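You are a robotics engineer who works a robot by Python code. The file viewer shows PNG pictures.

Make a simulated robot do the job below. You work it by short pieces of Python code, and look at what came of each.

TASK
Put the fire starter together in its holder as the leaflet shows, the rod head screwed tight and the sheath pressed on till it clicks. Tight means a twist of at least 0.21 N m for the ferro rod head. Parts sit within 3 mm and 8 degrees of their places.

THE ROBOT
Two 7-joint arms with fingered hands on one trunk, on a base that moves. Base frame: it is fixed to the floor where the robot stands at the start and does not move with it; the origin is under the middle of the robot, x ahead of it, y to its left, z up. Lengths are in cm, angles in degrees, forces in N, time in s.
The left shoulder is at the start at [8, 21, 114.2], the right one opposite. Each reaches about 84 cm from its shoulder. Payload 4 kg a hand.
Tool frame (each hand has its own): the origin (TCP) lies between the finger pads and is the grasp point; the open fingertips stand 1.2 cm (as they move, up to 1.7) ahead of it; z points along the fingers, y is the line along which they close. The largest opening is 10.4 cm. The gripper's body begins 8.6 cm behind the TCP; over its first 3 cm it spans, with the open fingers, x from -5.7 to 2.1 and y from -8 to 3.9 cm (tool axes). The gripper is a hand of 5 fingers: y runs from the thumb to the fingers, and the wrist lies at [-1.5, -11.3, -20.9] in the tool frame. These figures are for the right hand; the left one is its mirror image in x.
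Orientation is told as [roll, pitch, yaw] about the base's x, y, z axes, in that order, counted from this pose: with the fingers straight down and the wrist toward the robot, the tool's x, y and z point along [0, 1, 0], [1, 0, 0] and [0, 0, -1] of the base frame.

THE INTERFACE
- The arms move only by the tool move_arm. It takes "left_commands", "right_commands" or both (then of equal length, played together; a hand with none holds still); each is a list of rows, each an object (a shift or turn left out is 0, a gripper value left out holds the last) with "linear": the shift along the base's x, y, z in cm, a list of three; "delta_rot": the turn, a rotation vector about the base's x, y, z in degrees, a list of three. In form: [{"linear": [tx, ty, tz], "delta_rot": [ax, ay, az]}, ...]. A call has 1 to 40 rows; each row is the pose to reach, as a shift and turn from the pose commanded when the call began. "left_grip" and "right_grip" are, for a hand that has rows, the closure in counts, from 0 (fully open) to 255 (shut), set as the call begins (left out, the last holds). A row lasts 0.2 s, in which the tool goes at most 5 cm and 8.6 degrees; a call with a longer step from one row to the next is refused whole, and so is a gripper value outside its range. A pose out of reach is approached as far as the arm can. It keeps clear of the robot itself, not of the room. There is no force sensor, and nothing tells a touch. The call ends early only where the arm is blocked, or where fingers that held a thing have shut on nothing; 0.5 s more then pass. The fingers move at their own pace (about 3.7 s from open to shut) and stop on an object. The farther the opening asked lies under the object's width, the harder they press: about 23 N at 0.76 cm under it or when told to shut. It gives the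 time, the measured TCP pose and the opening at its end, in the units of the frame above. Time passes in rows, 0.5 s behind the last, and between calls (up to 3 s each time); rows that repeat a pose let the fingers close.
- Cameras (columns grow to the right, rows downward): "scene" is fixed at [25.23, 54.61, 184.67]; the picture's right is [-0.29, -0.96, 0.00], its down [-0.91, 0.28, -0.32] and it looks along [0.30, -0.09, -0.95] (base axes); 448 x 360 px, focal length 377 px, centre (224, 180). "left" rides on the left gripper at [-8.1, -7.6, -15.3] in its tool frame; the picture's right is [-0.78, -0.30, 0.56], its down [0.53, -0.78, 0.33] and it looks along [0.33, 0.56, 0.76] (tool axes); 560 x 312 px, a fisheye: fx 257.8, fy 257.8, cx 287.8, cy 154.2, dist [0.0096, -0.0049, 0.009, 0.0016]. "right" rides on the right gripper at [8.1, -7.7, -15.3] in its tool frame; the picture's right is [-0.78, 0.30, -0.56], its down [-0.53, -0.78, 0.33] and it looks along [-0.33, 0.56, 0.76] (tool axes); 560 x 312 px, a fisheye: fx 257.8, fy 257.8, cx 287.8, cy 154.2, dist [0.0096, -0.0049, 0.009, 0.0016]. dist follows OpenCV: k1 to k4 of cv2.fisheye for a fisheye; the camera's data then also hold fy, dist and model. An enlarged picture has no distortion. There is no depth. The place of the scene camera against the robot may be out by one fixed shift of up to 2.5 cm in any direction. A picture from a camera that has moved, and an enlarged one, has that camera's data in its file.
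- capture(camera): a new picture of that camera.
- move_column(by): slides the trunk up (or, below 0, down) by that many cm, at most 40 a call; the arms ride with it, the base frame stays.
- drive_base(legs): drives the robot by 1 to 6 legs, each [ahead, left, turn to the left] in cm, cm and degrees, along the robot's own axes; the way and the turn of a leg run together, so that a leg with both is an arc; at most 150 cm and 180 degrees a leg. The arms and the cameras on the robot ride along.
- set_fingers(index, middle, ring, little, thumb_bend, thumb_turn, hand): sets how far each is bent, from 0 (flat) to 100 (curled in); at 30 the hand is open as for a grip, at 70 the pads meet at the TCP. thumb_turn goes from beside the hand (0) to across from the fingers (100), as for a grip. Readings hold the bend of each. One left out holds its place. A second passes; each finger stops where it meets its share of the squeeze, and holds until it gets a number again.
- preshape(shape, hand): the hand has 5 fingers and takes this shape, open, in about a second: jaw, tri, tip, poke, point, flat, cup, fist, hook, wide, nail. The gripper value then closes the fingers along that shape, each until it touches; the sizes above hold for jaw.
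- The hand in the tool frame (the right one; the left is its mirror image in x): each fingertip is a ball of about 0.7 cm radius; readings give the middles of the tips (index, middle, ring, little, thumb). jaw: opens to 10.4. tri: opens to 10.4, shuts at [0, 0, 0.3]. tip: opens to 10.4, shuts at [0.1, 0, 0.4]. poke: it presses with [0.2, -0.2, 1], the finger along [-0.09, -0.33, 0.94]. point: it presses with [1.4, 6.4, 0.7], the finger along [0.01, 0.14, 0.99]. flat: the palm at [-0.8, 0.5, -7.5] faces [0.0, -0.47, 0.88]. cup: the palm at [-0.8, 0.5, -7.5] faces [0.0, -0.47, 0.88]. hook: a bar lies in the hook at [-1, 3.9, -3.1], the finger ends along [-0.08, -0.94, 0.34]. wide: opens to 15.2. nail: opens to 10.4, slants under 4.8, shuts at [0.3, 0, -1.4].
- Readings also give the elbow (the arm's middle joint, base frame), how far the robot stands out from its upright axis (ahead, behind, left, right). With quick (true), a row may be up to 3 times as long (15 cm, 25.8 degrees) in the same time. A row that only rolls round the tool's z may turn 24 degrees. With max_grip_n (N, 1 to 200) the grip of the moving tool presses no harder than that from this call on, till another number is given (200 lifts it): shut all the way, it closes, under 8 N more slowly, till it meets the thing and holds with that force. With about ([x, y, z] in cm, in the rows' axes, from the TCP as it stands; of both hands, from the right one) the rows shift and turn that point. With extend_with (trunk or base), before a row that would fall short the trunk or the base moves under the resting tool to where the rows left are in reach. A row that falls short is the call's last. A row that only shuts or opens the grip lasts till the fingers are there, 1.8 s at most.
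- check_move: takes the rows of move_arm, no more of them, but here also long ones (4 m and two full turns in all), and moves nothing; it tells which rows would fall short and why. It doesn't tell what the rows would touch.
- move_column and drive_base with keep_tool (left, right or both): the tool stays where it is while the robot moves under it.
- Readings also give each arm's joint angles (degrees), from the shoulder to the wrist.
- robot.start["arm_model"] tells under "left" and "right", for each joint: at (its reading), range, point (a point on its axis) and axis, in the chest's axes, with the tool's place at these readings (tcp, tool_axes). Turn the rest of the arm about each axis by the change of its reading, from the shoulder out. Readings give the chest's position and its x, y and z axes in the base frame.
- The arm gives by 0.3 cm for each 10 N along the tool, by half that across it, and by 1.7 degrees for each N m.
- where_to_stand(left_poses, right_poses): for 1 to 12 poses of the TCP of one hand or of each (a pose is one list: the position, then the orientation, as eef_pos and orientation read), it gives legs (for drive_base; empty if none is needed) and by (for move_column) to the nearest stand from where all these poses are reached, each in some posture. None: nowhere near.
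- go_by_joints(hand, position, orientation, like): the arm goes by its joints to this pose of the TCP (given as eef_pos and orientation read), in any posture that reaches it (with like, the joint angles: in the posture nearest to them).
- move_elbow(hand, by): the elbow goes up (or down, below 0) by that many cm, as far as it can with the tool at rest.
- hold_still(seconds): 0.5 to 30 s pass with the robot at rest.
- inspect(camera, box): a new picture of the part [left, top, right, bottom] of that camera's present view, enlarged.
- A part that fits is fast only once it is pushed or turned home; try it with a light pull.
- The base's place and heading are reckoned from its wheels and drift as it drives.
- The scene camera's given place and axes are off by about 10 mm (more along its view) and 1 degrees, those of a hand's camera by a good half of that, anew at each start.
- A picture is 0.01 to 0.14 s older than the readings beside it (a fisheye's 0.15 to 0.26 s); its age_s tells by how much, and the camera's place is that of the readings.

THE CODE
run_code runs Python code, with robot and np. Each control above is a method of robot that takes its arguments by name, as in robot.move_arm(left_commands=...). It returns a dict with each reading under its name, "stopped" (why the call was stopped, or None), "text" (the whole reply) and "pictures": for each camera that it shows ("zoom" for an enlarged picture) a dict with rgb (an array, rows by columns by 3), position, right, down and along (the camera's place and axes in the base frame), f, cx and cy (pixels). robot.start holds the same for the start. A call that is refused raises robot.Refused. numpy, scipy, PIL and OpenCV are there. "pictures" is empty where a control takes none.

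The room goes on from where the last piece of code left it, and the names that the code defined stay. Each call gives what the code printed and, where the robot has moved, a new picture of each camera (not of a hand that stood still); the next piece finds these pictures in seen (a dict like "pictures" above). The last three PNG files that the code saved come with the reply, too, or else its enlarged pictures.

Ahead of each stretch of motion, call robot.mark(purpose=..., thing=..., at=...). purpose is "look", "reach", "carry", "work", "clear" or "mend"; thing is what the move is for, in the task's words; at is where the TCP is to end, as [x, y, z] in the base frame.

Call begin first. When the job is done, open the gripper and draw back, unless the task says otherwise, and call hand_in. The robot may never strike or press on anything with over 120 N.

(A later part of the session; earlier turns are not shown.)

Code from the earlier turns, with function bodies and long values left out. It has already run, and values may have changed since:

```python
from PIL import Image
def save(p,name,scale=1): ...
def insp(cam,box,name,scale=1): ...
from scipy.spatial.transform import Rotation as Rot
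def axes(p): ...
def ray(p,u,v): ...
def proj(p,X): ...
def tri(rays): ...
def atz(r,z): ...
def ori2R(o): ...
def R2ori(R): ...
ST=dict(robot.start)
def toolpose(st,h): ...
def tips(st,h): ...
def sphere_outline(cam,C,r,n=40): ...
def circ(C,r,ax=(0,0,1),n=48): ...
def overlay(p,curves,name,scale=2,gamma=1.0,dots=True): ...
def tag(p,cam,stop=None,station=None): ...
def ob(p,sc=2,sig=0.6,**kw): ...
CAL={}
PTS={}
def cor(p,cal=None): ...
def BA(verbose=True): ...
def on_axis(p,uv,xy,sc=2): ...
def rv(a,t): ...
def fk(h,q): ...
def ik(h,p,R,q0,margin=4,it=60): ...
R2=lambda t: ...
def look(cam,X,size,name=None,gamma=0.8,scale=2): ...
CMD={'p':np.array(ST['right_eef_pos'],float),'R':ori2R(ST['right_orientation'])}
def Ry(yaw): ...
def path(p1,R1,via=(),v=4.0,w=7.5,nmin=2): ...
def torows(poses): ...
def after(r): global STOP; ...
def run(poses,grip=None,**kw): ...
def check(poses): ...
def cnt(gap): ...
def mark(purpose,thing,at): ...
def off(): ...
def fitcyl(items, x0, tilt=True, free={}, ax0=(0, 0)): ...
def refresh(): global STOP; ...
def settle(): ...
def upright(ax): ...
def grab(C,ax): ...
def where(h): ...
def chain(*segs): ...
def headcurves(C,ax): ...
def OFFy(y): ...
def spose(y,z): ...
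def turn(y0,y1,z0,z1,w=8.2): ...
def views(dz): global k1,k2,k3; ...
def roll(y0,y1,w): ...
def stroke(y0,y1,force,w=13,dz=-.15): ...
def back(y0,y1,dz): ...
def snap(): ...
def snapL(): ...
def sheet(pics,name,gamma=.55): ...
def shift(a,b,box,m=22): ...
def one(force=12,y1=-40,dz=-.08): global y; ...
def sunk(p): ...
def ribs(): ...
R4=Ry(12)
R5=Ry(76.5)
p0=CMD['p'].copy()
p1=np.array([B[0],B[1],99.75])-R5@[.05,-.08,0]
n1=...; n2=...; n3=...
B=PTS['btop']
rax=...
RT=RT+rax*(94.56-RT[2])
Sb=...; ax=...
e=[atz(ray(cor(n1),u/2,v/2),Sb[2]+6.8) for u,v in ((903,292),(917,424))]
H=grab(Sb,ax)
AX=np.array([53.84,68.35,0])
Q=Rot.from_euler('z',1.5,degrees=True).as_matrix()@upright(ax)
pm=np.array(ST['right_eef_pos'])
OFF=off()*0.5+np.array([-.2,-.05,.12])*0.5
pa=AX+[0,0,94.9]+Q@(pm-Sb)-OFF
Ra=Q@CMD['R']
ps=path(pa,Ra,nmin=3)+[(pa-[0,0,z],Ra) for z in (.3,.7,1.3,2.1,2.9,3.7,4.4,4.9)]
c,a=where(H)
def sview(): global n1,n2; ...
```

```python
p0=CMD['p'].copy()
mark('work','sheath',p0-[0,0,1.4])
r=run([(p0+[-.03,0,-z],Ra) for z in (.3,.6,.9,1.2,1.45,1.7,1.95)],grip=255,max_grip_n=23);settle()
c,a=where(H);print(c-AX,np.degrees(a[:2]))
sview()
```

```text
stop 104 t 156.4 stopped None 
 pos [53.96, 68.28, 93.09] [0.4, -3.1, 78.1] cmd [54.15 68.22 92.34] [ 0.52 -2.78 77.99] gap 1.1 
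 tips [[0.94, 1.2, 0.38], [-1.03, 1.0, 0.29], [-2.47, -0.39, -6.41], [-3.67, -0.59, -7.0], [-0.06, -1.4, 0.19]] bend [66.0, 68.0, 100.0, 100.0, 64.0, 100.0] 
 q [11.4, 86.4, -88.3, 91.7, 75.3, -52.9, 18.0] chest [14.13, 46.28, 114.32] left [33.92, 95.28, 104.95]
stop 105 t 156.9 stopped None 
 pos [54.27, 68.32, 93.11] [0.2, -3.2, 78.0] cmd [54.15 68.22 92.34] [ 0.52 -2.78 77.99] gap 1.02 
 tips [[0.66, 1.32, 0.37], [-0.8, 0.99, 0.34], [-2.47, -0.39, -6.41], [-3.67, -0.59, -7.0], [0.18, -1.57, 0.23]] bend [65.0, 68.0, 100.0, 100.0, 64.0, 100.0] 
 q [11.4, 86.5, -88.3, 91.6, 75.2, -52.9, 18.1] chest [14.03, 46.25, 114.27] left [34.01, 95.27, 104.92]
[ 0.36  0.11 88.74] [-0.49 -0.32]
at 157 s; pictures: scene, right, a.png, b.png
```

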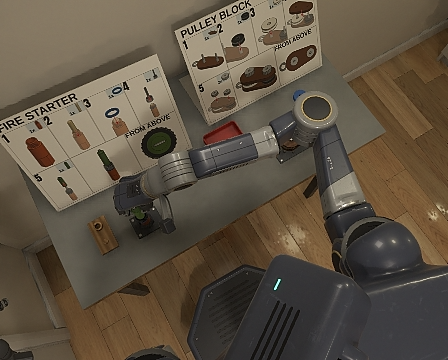

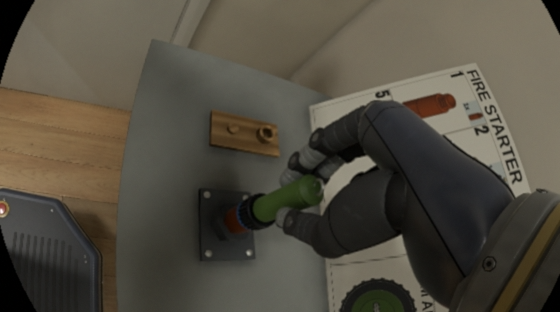

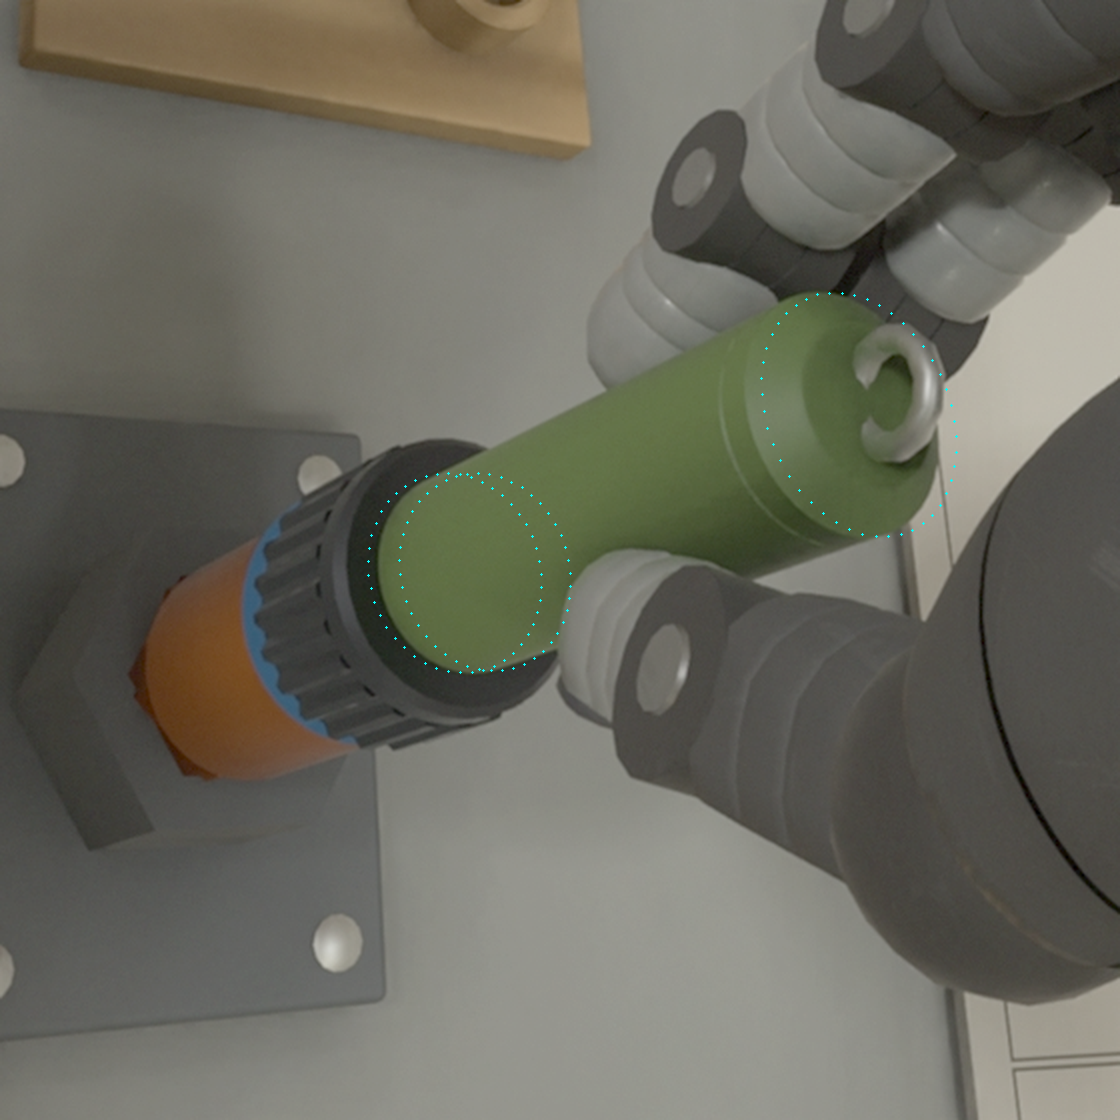

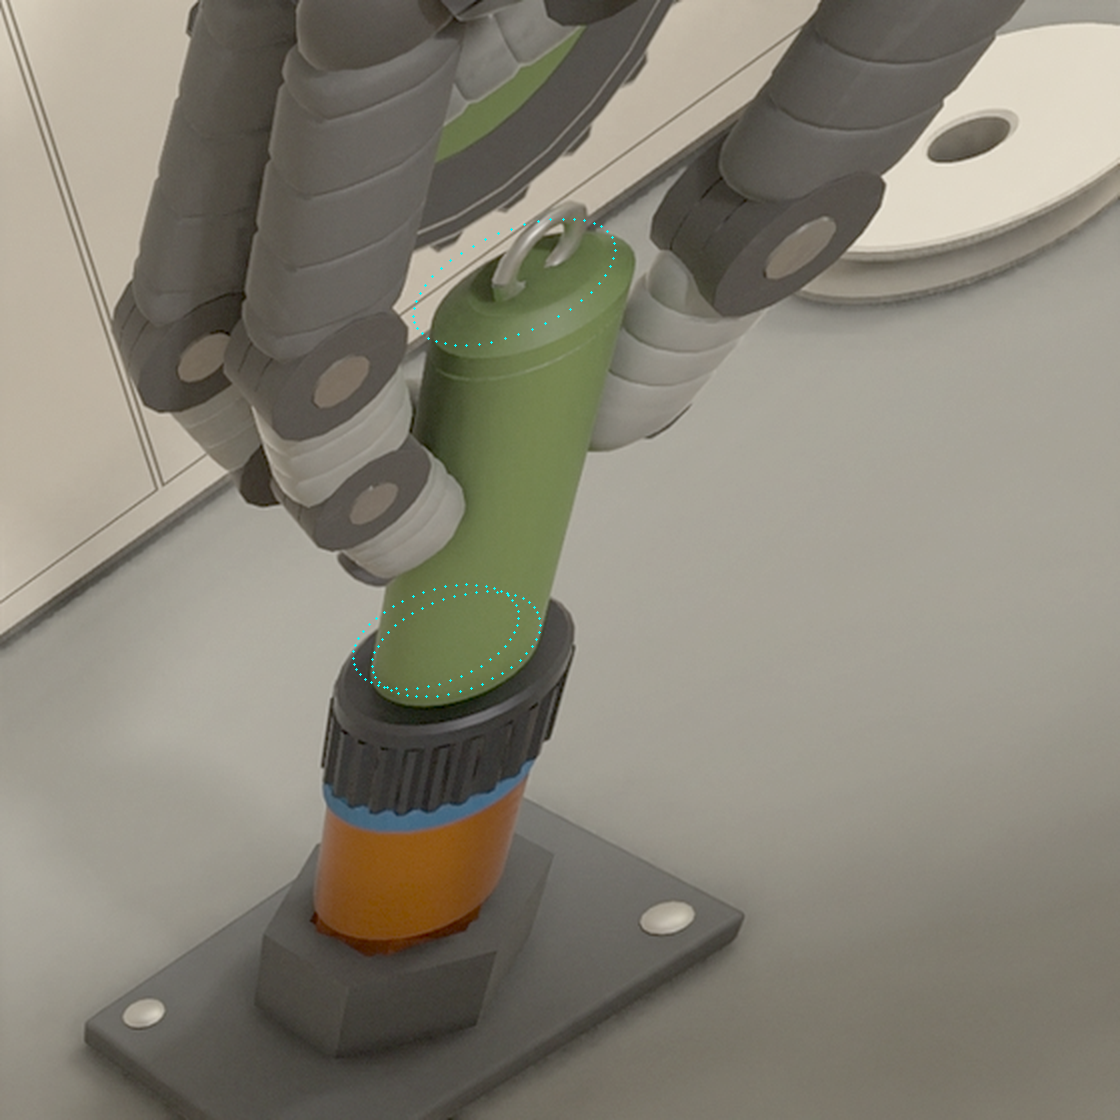

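```python
def seat(): return robot.inspect(camera='left',box=[458,18,492,66])['pictures']['zoom']
u0=seat()
p0=CMD['p'].copy()
mark('work','sheath',p0+[0,0,1])
r=run([(p0+[-.08,0,z],Ra) for z in (.35,.65,.85,1.0)]);settle()
u1=seat()
Image.fromarray(np.hstack([(255*(np.asarray(p['rgb'])/255.)**.55).astype(np.uint8) for p in (u0,u1)])).resize((1792,896),Image.LANCZOS).save('a.png')
```

```text
stop 107 t 158.2 stopped None 
 pos [53.85, 68.17, 93.58] [0.3, -2.9, 78.1] cmd [54.07 68.22 93.34] [ 0.52 -2.78 77.99] gap 1.03 
 tips [[0.58, 1.36, 0.51], [-1.02, 1.11, 0.43], [-2.47, -0.39, -6.41], [-3.67, -0.59, -7.0], [-0.23, -1.38, 0.22]] bend [64.0, 67.0, 100.0, 100.0, 64.0, 100.0] 
 q [11.7, 87.0, -87.7, 92.4, 75.7, -53.8, 18.4] chest [14.03, 46.27, 114.27] left [33.93, 95.24, 105.0]
stop 108 t 158.7 stopped None 
 pos [53.94, 68.08, 93.58] [0.4, -2.9, 78.1] cmd [54.07 68.22 93.34] [ 0.52 -2.78 77.99] gap 0.93 
 tips [[0.91, 1.18, 0.44], [-1.02, 1.11, 0.43], [-2.47, -0.39, -6.41], [-3.67, -0.59, -7.0], [-0.23, -1.38, 0.22]] bend [65.0, 67.0, 100.0, 100.0, 64.0, 100.0] 
 q [11.6, 86.9, -87.6, 92.2, 75.9, -53.9, 18.1] chest [14.03, 46.28, 114.27] left [33.98, 95.28, 104.94]
at 159 s; pictures: scene, right, a.png
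```

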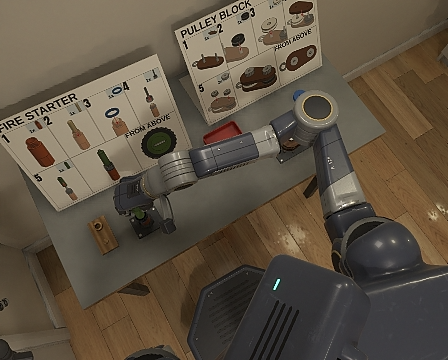

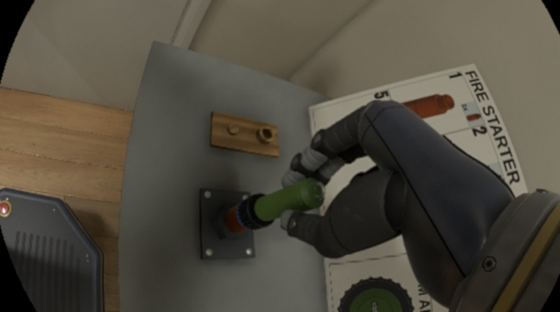

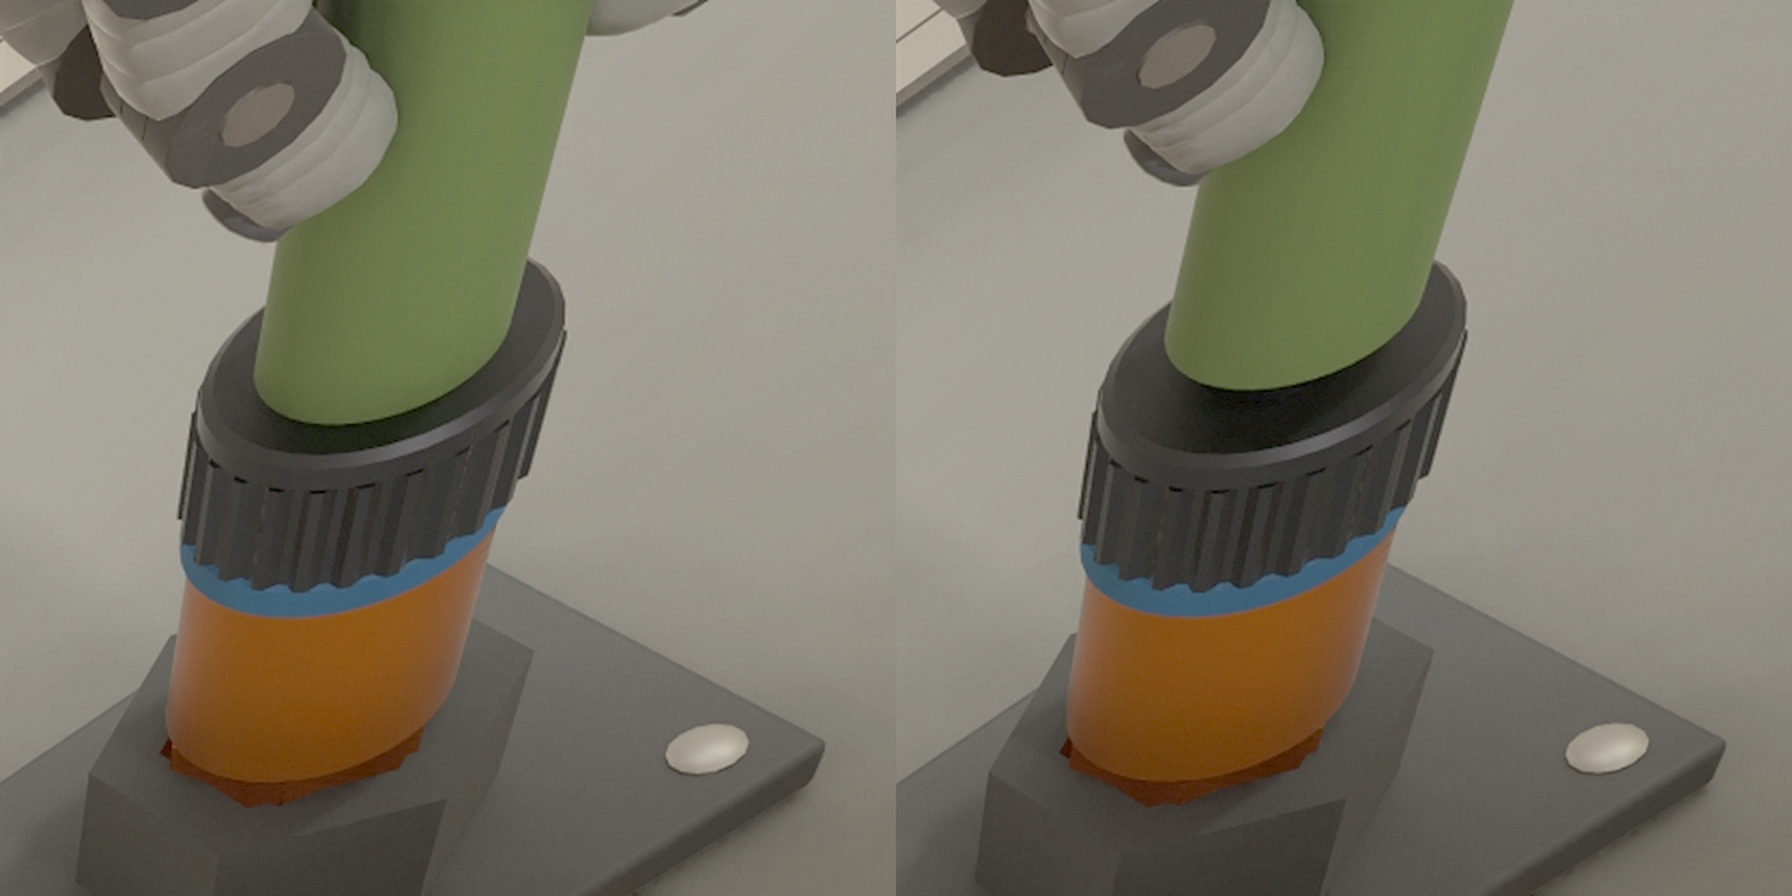

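```python
tag(u0,'left',stop=n2['stop']);tag(u1,'left')
overlay(u0,[],'a.png',gamma=.5)
sc=lambda L:[(u*1.25,v*1.25) for u,v in L]
c1_,_=fitcyl([(u0,0,'r',sc([(204,405),(215,430),(250,448),(310,455),(380,447),(450,420),(510,382),(548,340),(558,305),(545,272)])),(n1,0,'r',[(347,560),(360,500),(355,620),(385,667),(430,698),(480,706),(530,685)])],AX+[0,0,88.7],tilt=False,free={'r':1.42})
c2_,_=fitcyl([(u0,0,1.05,sc([(254,380),(265,405),(295,420),(335,424),(390,417),(440,398),(480,372),(502,345)])),(n1,0,1.05,[(378,560),(390,510),(385,610),(415,652),(465,674)])],AX+[0,0,88.7],tilt=False)
print(c2_-c1_)
```

```text
C [53.91 68.44 88.65] +- [0.01 0.01 0.02] tilt deg [-0.  0.] +- [0.01 0.01] {'r': 1.461} rms 0.06
C [53.9  68.38 88.59] +- [0.01 0.01 0.  ] tilt deg [-0.  0.] +- [0.01 0.01] {} rms 0.058
[-0.01 -0.06 -0.07]
at 159 s; pictures: a.png
```

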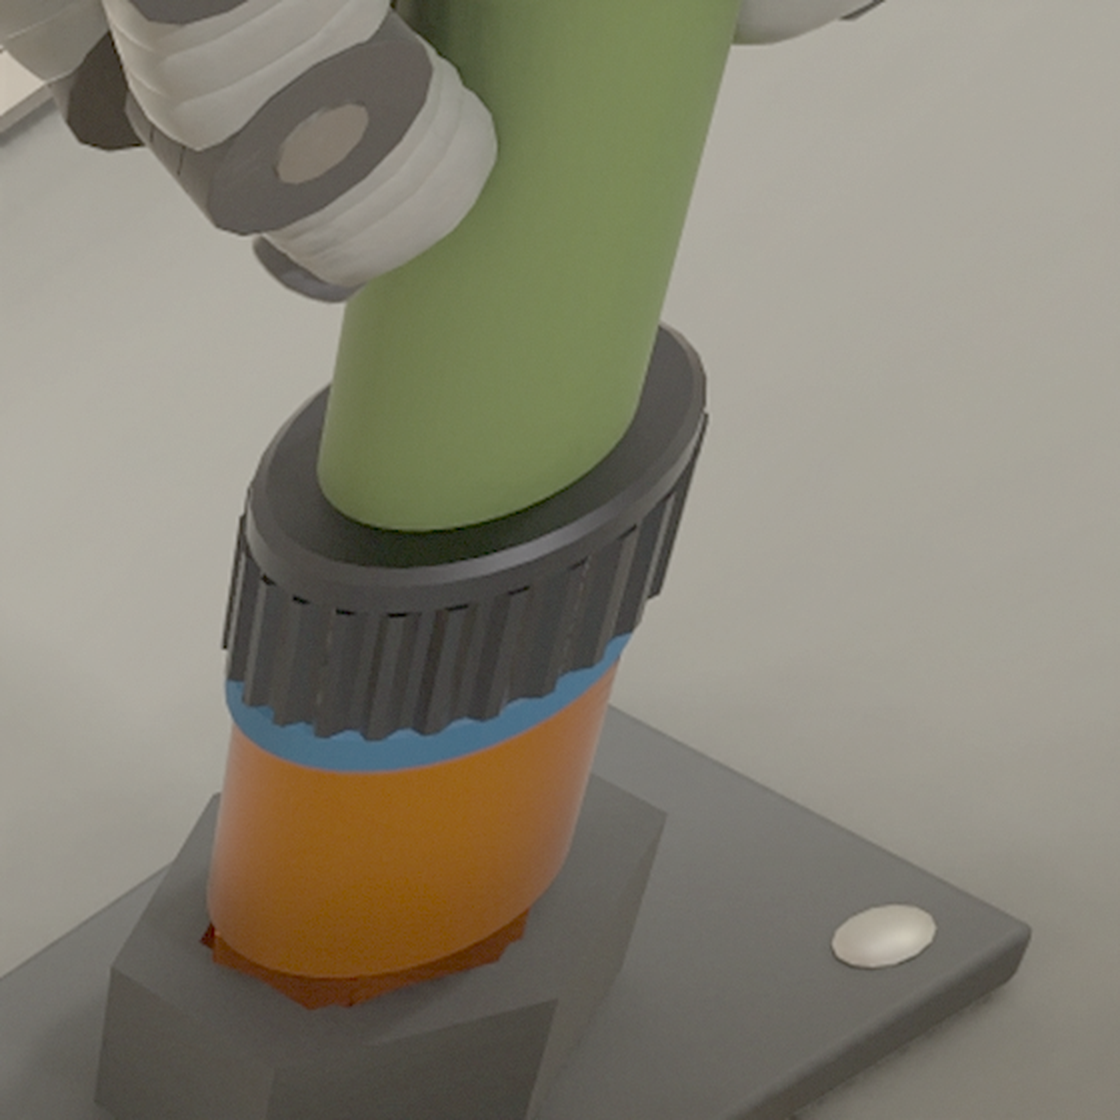

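```python
p0=CMD['p'].copy()
mark('mend','sheath',p0+[0,0,6.1])
r=run(path(p0+[0,0,6.1],Ra,v=1.6),grip=255,max_grip_n=20);settle()
n1=look('right',RT+[0,0,2],11,'a.png',gamma=.6);n2=look('left',RT+[0,0,1],13,'b.png',gamma=.6);n3=look('scene',RT+[0,0,-3],13,'c.png',gamma=.6)
```

```text
stop 110 t 160.4 stopped None 
 pos [54.03, 68.16, 99.39] [0.6, -2.6, 78.1] cmd [54.07 68.22 99.44] [ 0.52 -2.78 77.99] gap 1.0 
 tips [[0.85, 1.34, 0.48], [-0.78, 0.98, 0.34], [-2.47, -0.39, -6.41], [-3.67, -0.59, -7.0], [0.09, -1.62, 0.31]] bend [66.0, 68.0, 100.0, 100.0, 64.0, 100.0] 
 q [11.2, 94.0, -82.2, 91.0, 83.8, -59.2, 16.9] chest [14.22, 46.14, 114.11] left [33.97, 95.26, 104.96]
stop 111 t 160.9 stopped None 
 pos [53.88, 67.97, 99.42] [0.6, -2.6, 78.1] cmd [54.07 68.22 99.44] [ 0.52 -2.78 77.99] gap 1.04 
 tips [[0.9, 1.3, 0.38], [-0.78, 0.98, 0.34], [-2.47, -0.39, -6.41], [-3.67, -0.59, -7.0], [-0.02, -1.54, 0.31]] bend [65.0, 67.0, 100.0, 100.0, 64.0, 100.0] 
 q [11.3, 94.0, -82.1, 91.2, 83.9, -59.3, 16.8] chest [14.22, 46.14, 114.11] left [33.97, 95.26, 104.95]
at 161 s; pictures: scene, right, a.png, b.png, c.png
```

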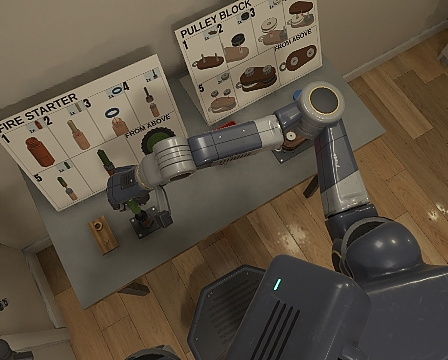

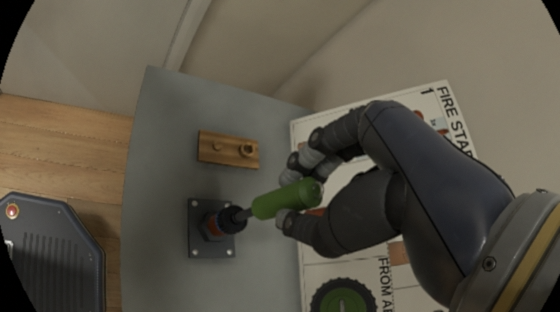

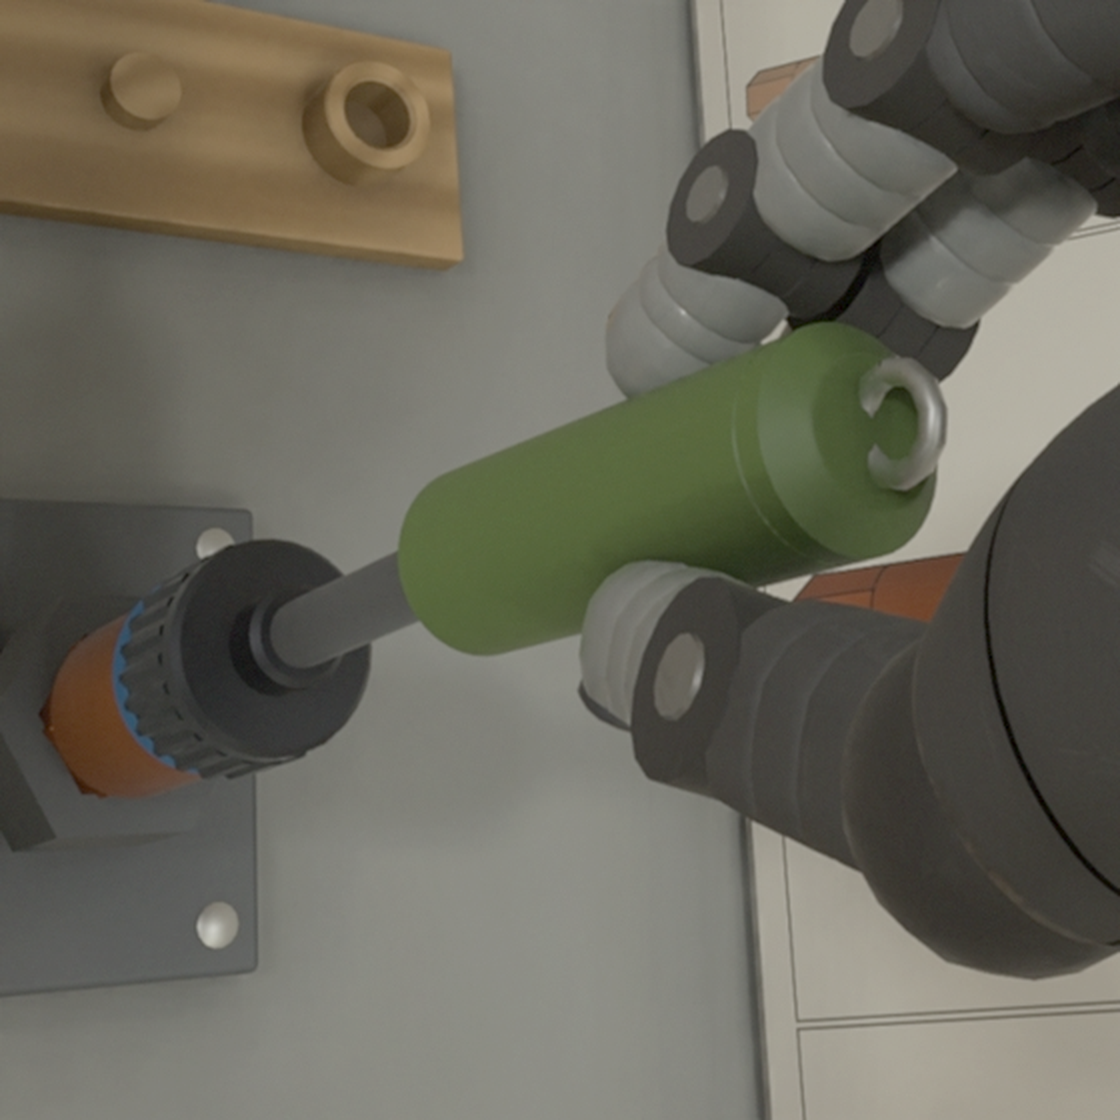

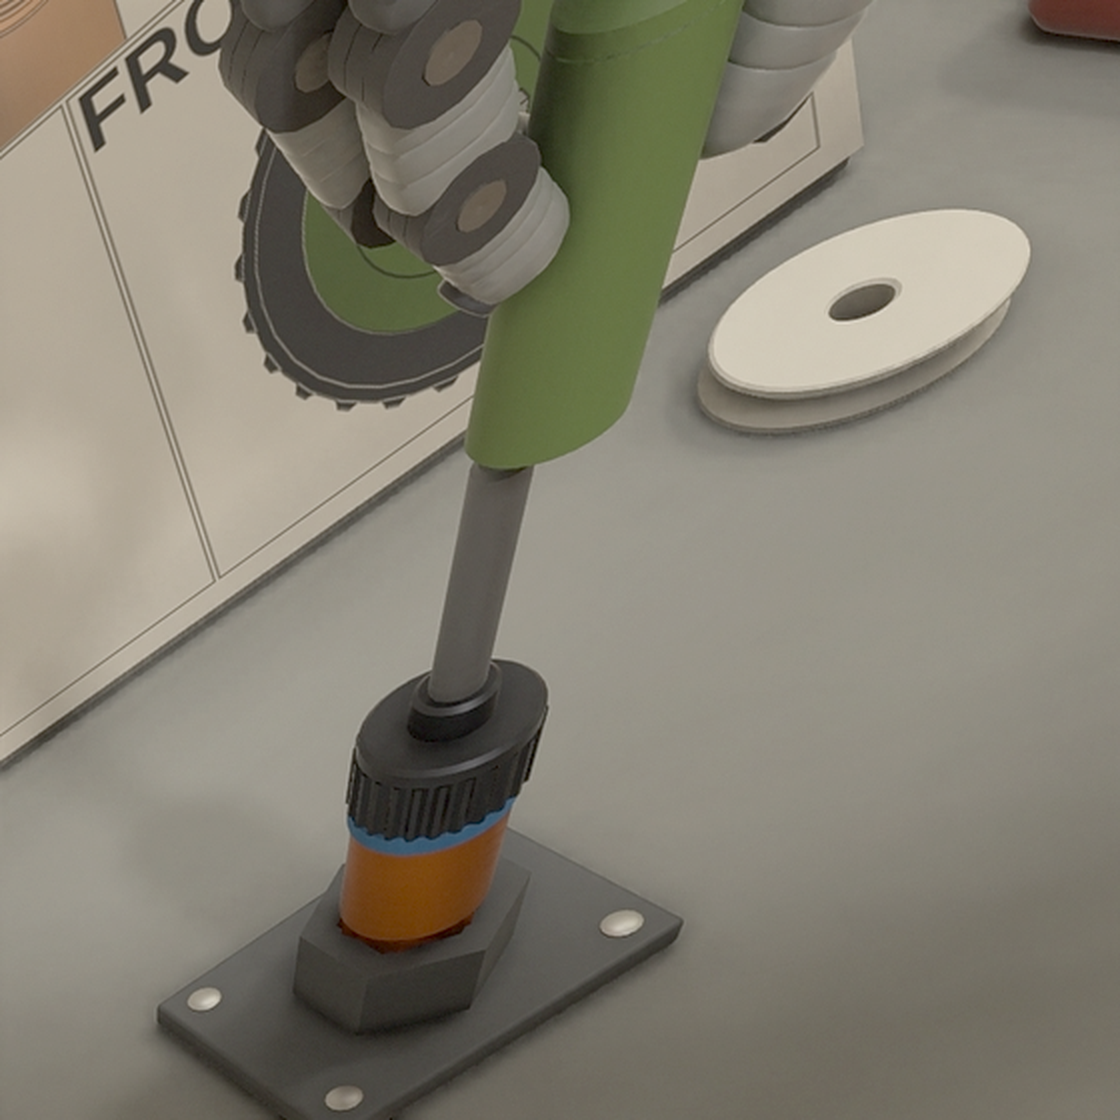

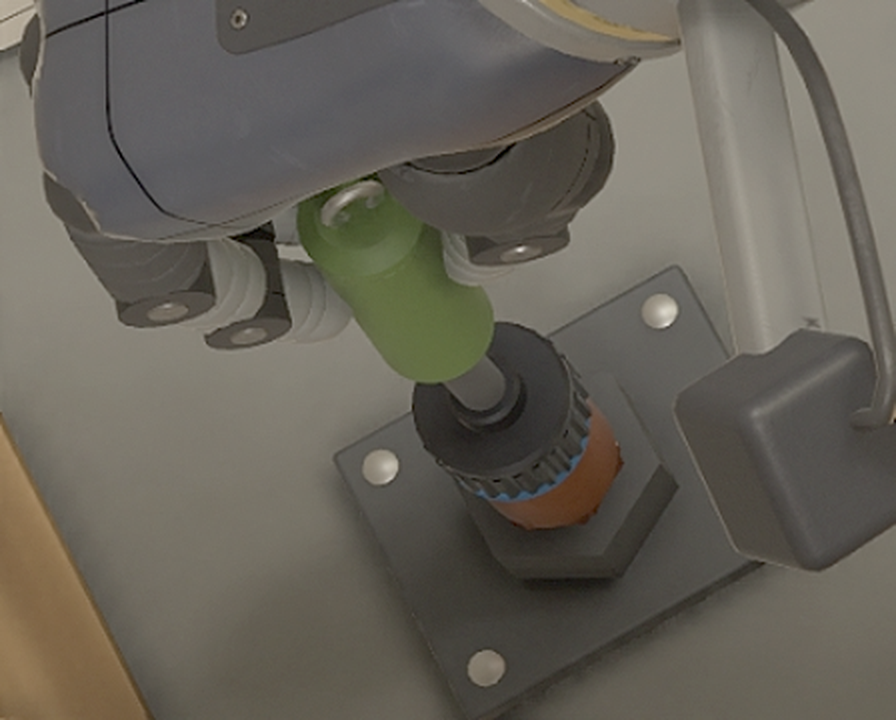

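```python
ob(n1,sig=1,hD=(218,925),peg=(146,88));ob(n2,sig=.8,hA=(204,999),hB=(344,1098),hC=(622,924),white=(865,299))
BA(['btop']);B=PTS['btop'];print(CAL[('stop','right',n1['stop'])])
RT,rax=fitcyl([(n1,None,.445,[(310,592),(350,573),(390,555),(340,657),(380,639),(410,625)]),(n2,None,.445,[(464,495),(447,585),(432,665),(528,490),(510,577),(493,655)]),(n3,None,.445,[(450,390),(495,366)])],np.array([B[0],B[1],94.56]))
RT=RT+rax*(94.56-RT[2]);print(RT)
Sb,ax=fitcyl([(n1,0,'r',[(398,558),(408,513),(407,603),(439,641),(478,655)]),
 (n1,None,'r',[(470,464),(590,415),(720,361),(530,646),(575,635),(800,575)]),
 (n1,'L','r',[(756,415),(768,358),(825,323),(875,336),(934,490),(918,530),(778,490),(828,545)]),
 (n2,0,'r',[(467,456),(490,469),(530,465),(580,444),(620,415)]),
 (n2,None,'r',[(475,390),(533,110),(645,350),(675,250),(722,85)]),
 (n2,'L','r',[(560,28),(595,34),(655,15)]),
 (n3,0,'r',[(405,376),(432,383),(470,368),(493,322)]),(n3,None,'r',[(365,330),(330,284)]),(n3,'L','r',[(298,215),(310,252),(360,277)])],RT+[0,0,.7],free={'r':1.05,'L':6.2},ax0=(0,-.02))
print(Sb-RT,grab(Sb,ax))
e=[atz(ray(cor(n1),u/2,v/2),Sb[2]+6.8) for u,v in ((898,357),(905,490))];print(np.degrees(np.arctan2(*(e[0]-e[1])[1::-1])))
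```

```text
cost 91.1 n 295
('cam', 'scene') [-0.1  -0.1   1.53  0.44 -0.02  0.05] +- [0.21 0.27 0.08 0.14 0.11 0.04]
('cam', 'left') [ 0.45  0.55 -0.87  0.13  0.12 -0.18] +- [0.08 0.07 0.07 0.11 0.09 0.07]
('station', 0) [-0.35 -0.35 -0.47] +- [0.08 0.12 0.1 ]
('cam', 'right') [-0.63  0.12  0.45 -0.24  0.32  0.17] +- [0.04 0.04 0.06 0.08 0.08 0.06]
btop [53.81 68.32 87.79] +- [0.03 0.03 0.07]
[-0.   -0.01  0.   -0.04  0.01 -0.03]
C [53.8  68.41 94.56] +- [ 0.04  0.1  10.  ] tilt deg [0.16 0.58] +- [0.5  0.31] {} rms 0.012
[53.8  68.41 94.56]
C [53.46 68.07 95.2 ] +- [0.01 0.01 0.02] tilt deg [ 1.95 -1.84] +- [0.14 0.09] {'r': 1.04, 'L': 6.291} rms 0.019
[-0.34 -0.34  0.64] (array([ 0.39, -0.18,  4.22]), array([-0.03,  0.02, -1.  ]))
96.61938428418922
at 161 s; pictures: none, as the robot has not moved
```

```python
H=grab(Sb,ax);AX=np.array([53.83,68.36,0])
Q=Rot.from_euler('z',5,degrees=True).as_matrix()@upright(ax);pm=np.array(ST['right_eef_pos']);OFF=np.array([-.15,-.12,.1])
pa=AX+[0,0,94.85]+Q@(pm-Sb)-OFF;Ra=Q@CMD['R']
mark('mend','sheath',pa+OFF-[0,0,6.2])
r=run(path(pa,Ra,nmin=4));settle()
c,a=where(H);print(c-AX,np.degrees(a[:2]))
def sview(z,size=10):
    global n1,n2,n3
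    c,a=where(H);cs=[circ(c,1.05,a),circ(c+6.27*a,1.05,a)]+[AX+[0,0,zz] for zz in np.arange(86,c[2]+7,.25)]
    n1=look('right',AX+[0,0,z+1],size,None);n2=look('left',AX+[0,0,z],size+1,None);n3=look('scene',AX+[0,0,z],size,None)
    overlay(cor(n1),cs,'a.png',gamma=.55);overlay(cor(n2),cs,'b.png',gamma=.55);overlay(cor(n3),cs,'c.png',gamma=.55)
sview(95.5)
```

```text
stop 113 t 162.0 stopped None 
 pos [54.05, 68.51, 98.95] [-1.8, -1.6, 83.1] cmd [54.25 68.54 98.98] [-1.77 -1.39 83.07] gap 1.06 
 tips [[0.74, 1.31, 0.39], [-0.88, 1.07, 0.45], [-2.47, -0.39, -6.41], [-3.67, -0.59, -7.0], [-0.11, -1.61, 0.34]] bend [66.0, 68.0, 100.0, 100.0, 64.0, 100.0] 
 q [9.5, 93.6, -82.1, 88.6, 85.4, -60.0, 9.7] chest [14.23, 46.14, 114.11] left [33.97, 95.25, 104.95]
stop 114 t 162.5 stopped None 
 pos [54.04, 68.51, 98.95] [-1.8, -1.6, 83.1] cmd [54.25 68.54 98.98] [-1.77 -1.39 83.07] gap 1.06 
 tips [[0.74, 1.31, 0.39], [-0.88, 1.07, 0.45], [-2.47, -0.39, -6.41], [-3.67, -0.59, -7.0], [0.01, -1.53, 0.27]] bend [66.0, 68.0, 100.0, 100.0, 64.0, 100.0] 
 q [9.5, 93.6, -82.1, 88.6, 85.4, -60.0, 9.7] chest [14.23, 46.14, 114.11] left [33.97, 95.26, 104.96]
[-0.05  0.12 94.72] [-0.16 -0.38]
at 163 s; pictures: scene, right, a.png, b.png, c.png
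```

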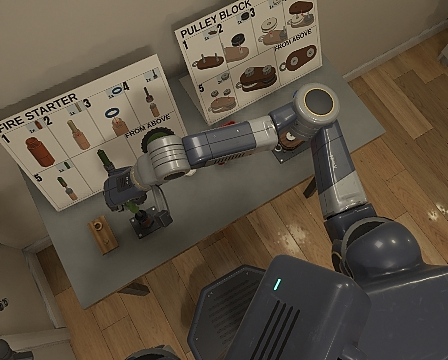

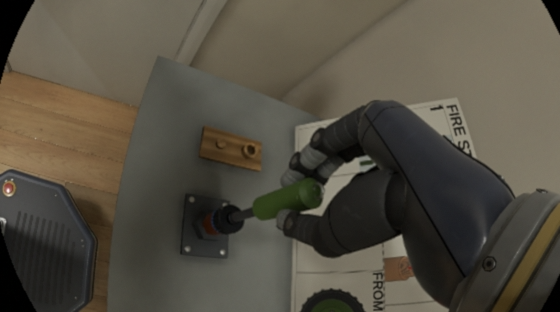

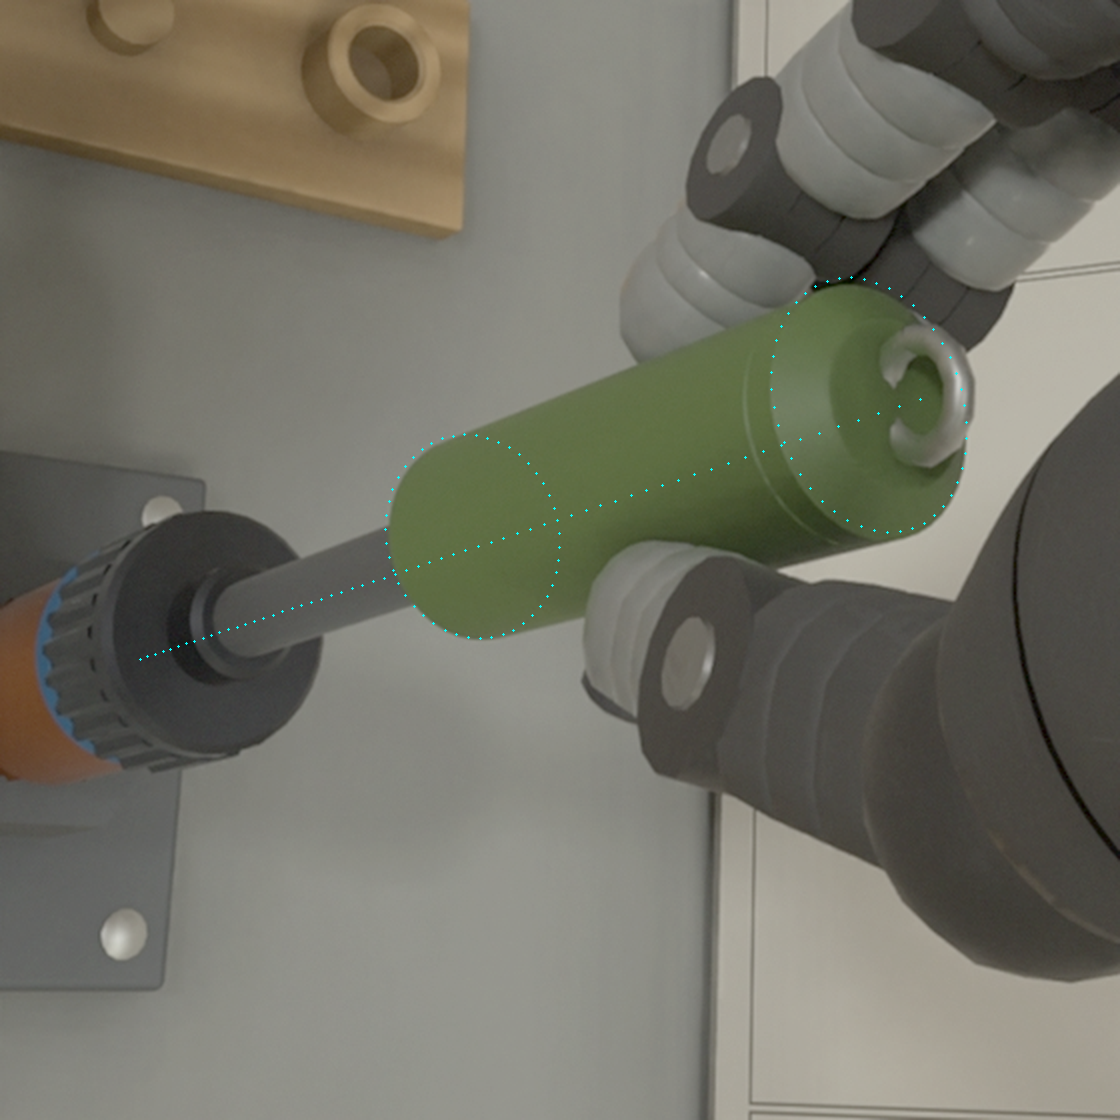

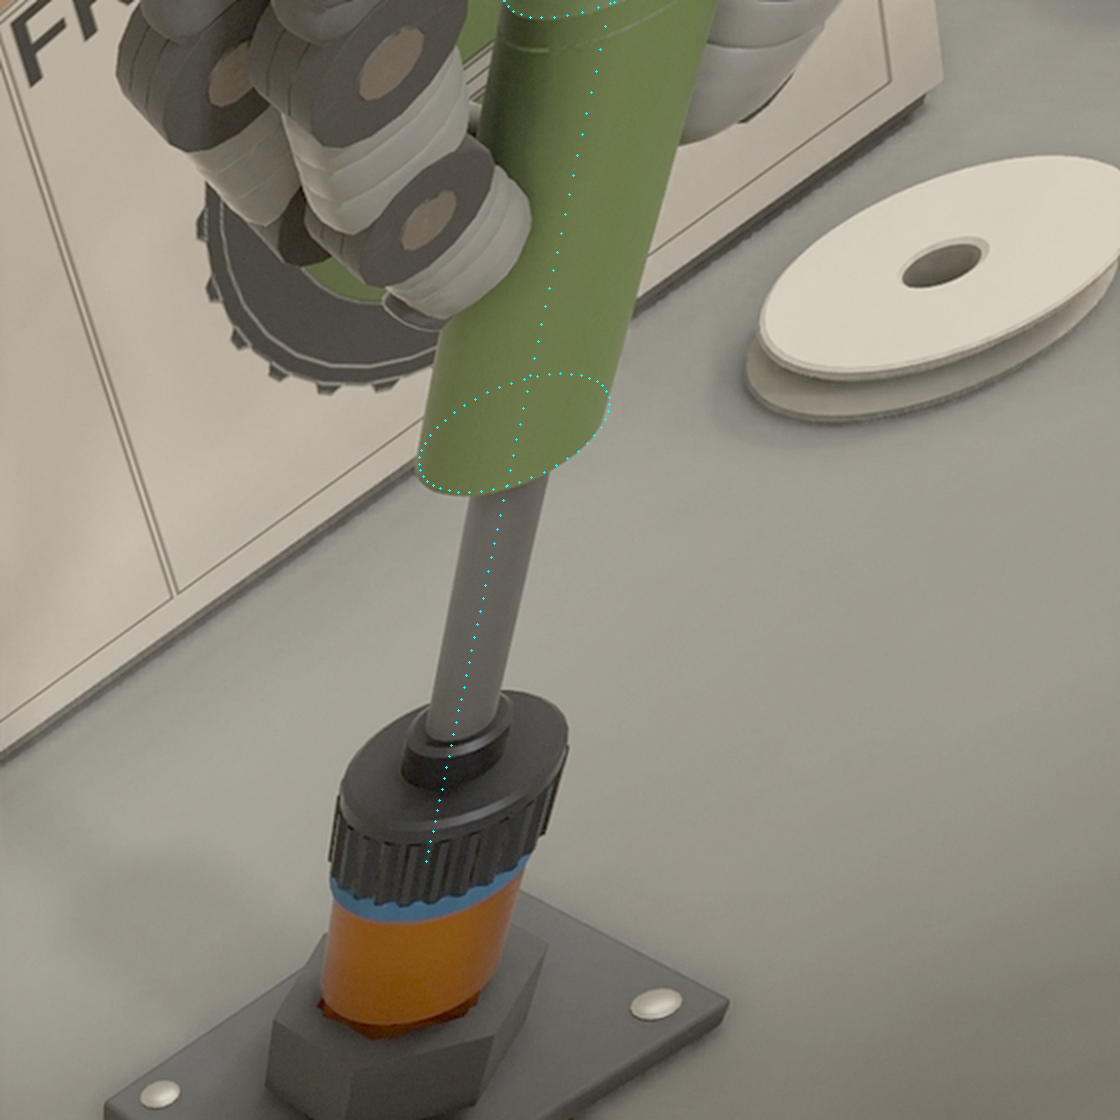

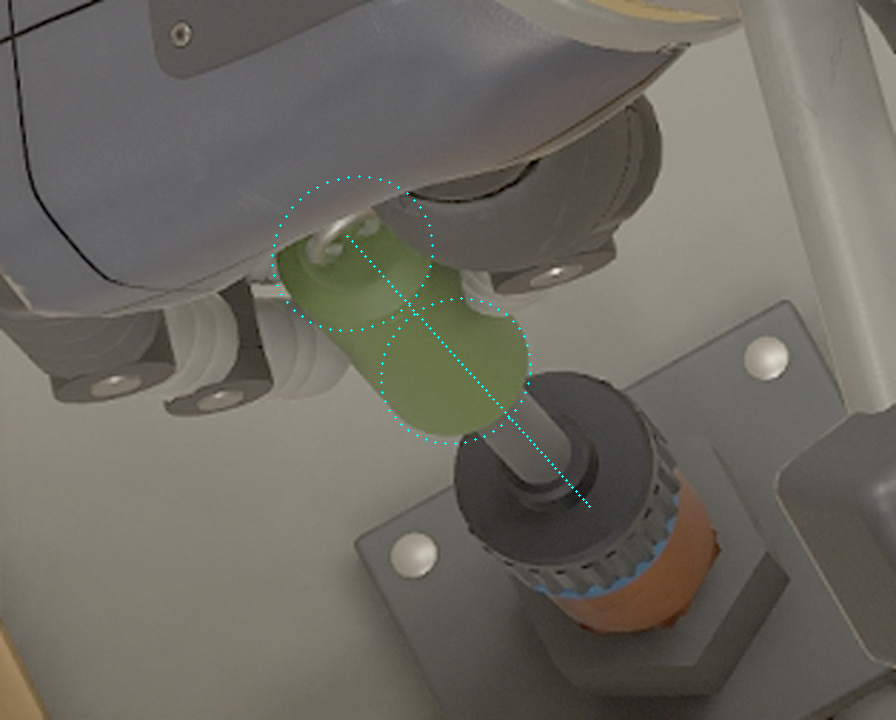

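```python
p0=CMD['p'].copy()
r=run([(p0+[0,-.06,-z],Ra) for z in (.2,.45,.7,1.0,1.5,2.2,2.9,3.6,4.3,4.8,5.15)]);settle()
c,a=where(H);print(c-AX,np.degrees(a[:2]))
sview(90.5)
```

```text
stop 116 t 165.0 stopped None 
 pos [54.05, 68.34, 93.94] [-1.7, -1.5, 83.1] cmd [54.25 68.48 93.83] [-1.77 -1.39 83.07] gap 1.08 
 tips [[0.74, 1.31, 0.39], [-0.88, 1.07, 0.45], [-2.47, -0.39, -6.41], [-3.67, -0.59, -7.0], [-0.07, -1.65, 0.3]] bend [66.0, 68.0, 100.0, 100.0, 64.0, 100.0] 
 q [9.9, 88.2, -87.3, 89.7, 79.7, -54.9, 10.7] chest [14.2, 46.28, 114.32] left [33.97, 95.26, 104.95]
stop 117 t 165.5 stopped None 
 pos [54.04, 68.35, 93.96] [-1.7, -1.5, 83.1] cmd [54.25 68.48 93.83] [-1.77 -1.39 83.07] gap 1.05 
 tips [[1.02, 1.19, 0.44], [-0.91, 1.11, 0.48], [-2.47, -0.39, -6.41], [-3.67, -0.59, -7.0], [-0.17, -1.5, 0.21]] bend [66.0, 67.0, 100.0, 100.0, 64.0, 100.0] 
 q [9.9, 88.2, -87.2, 89.7, 79.7, -55.0, 10.7] chest [14.2, 46.28, 114.32] left [33.97, 95.26, 104.96]
[-0.06 -0.05 89.73] [-0.05 -0.29]
at 166 s; pictures: scene, right, a.png, b.png, c.png
```

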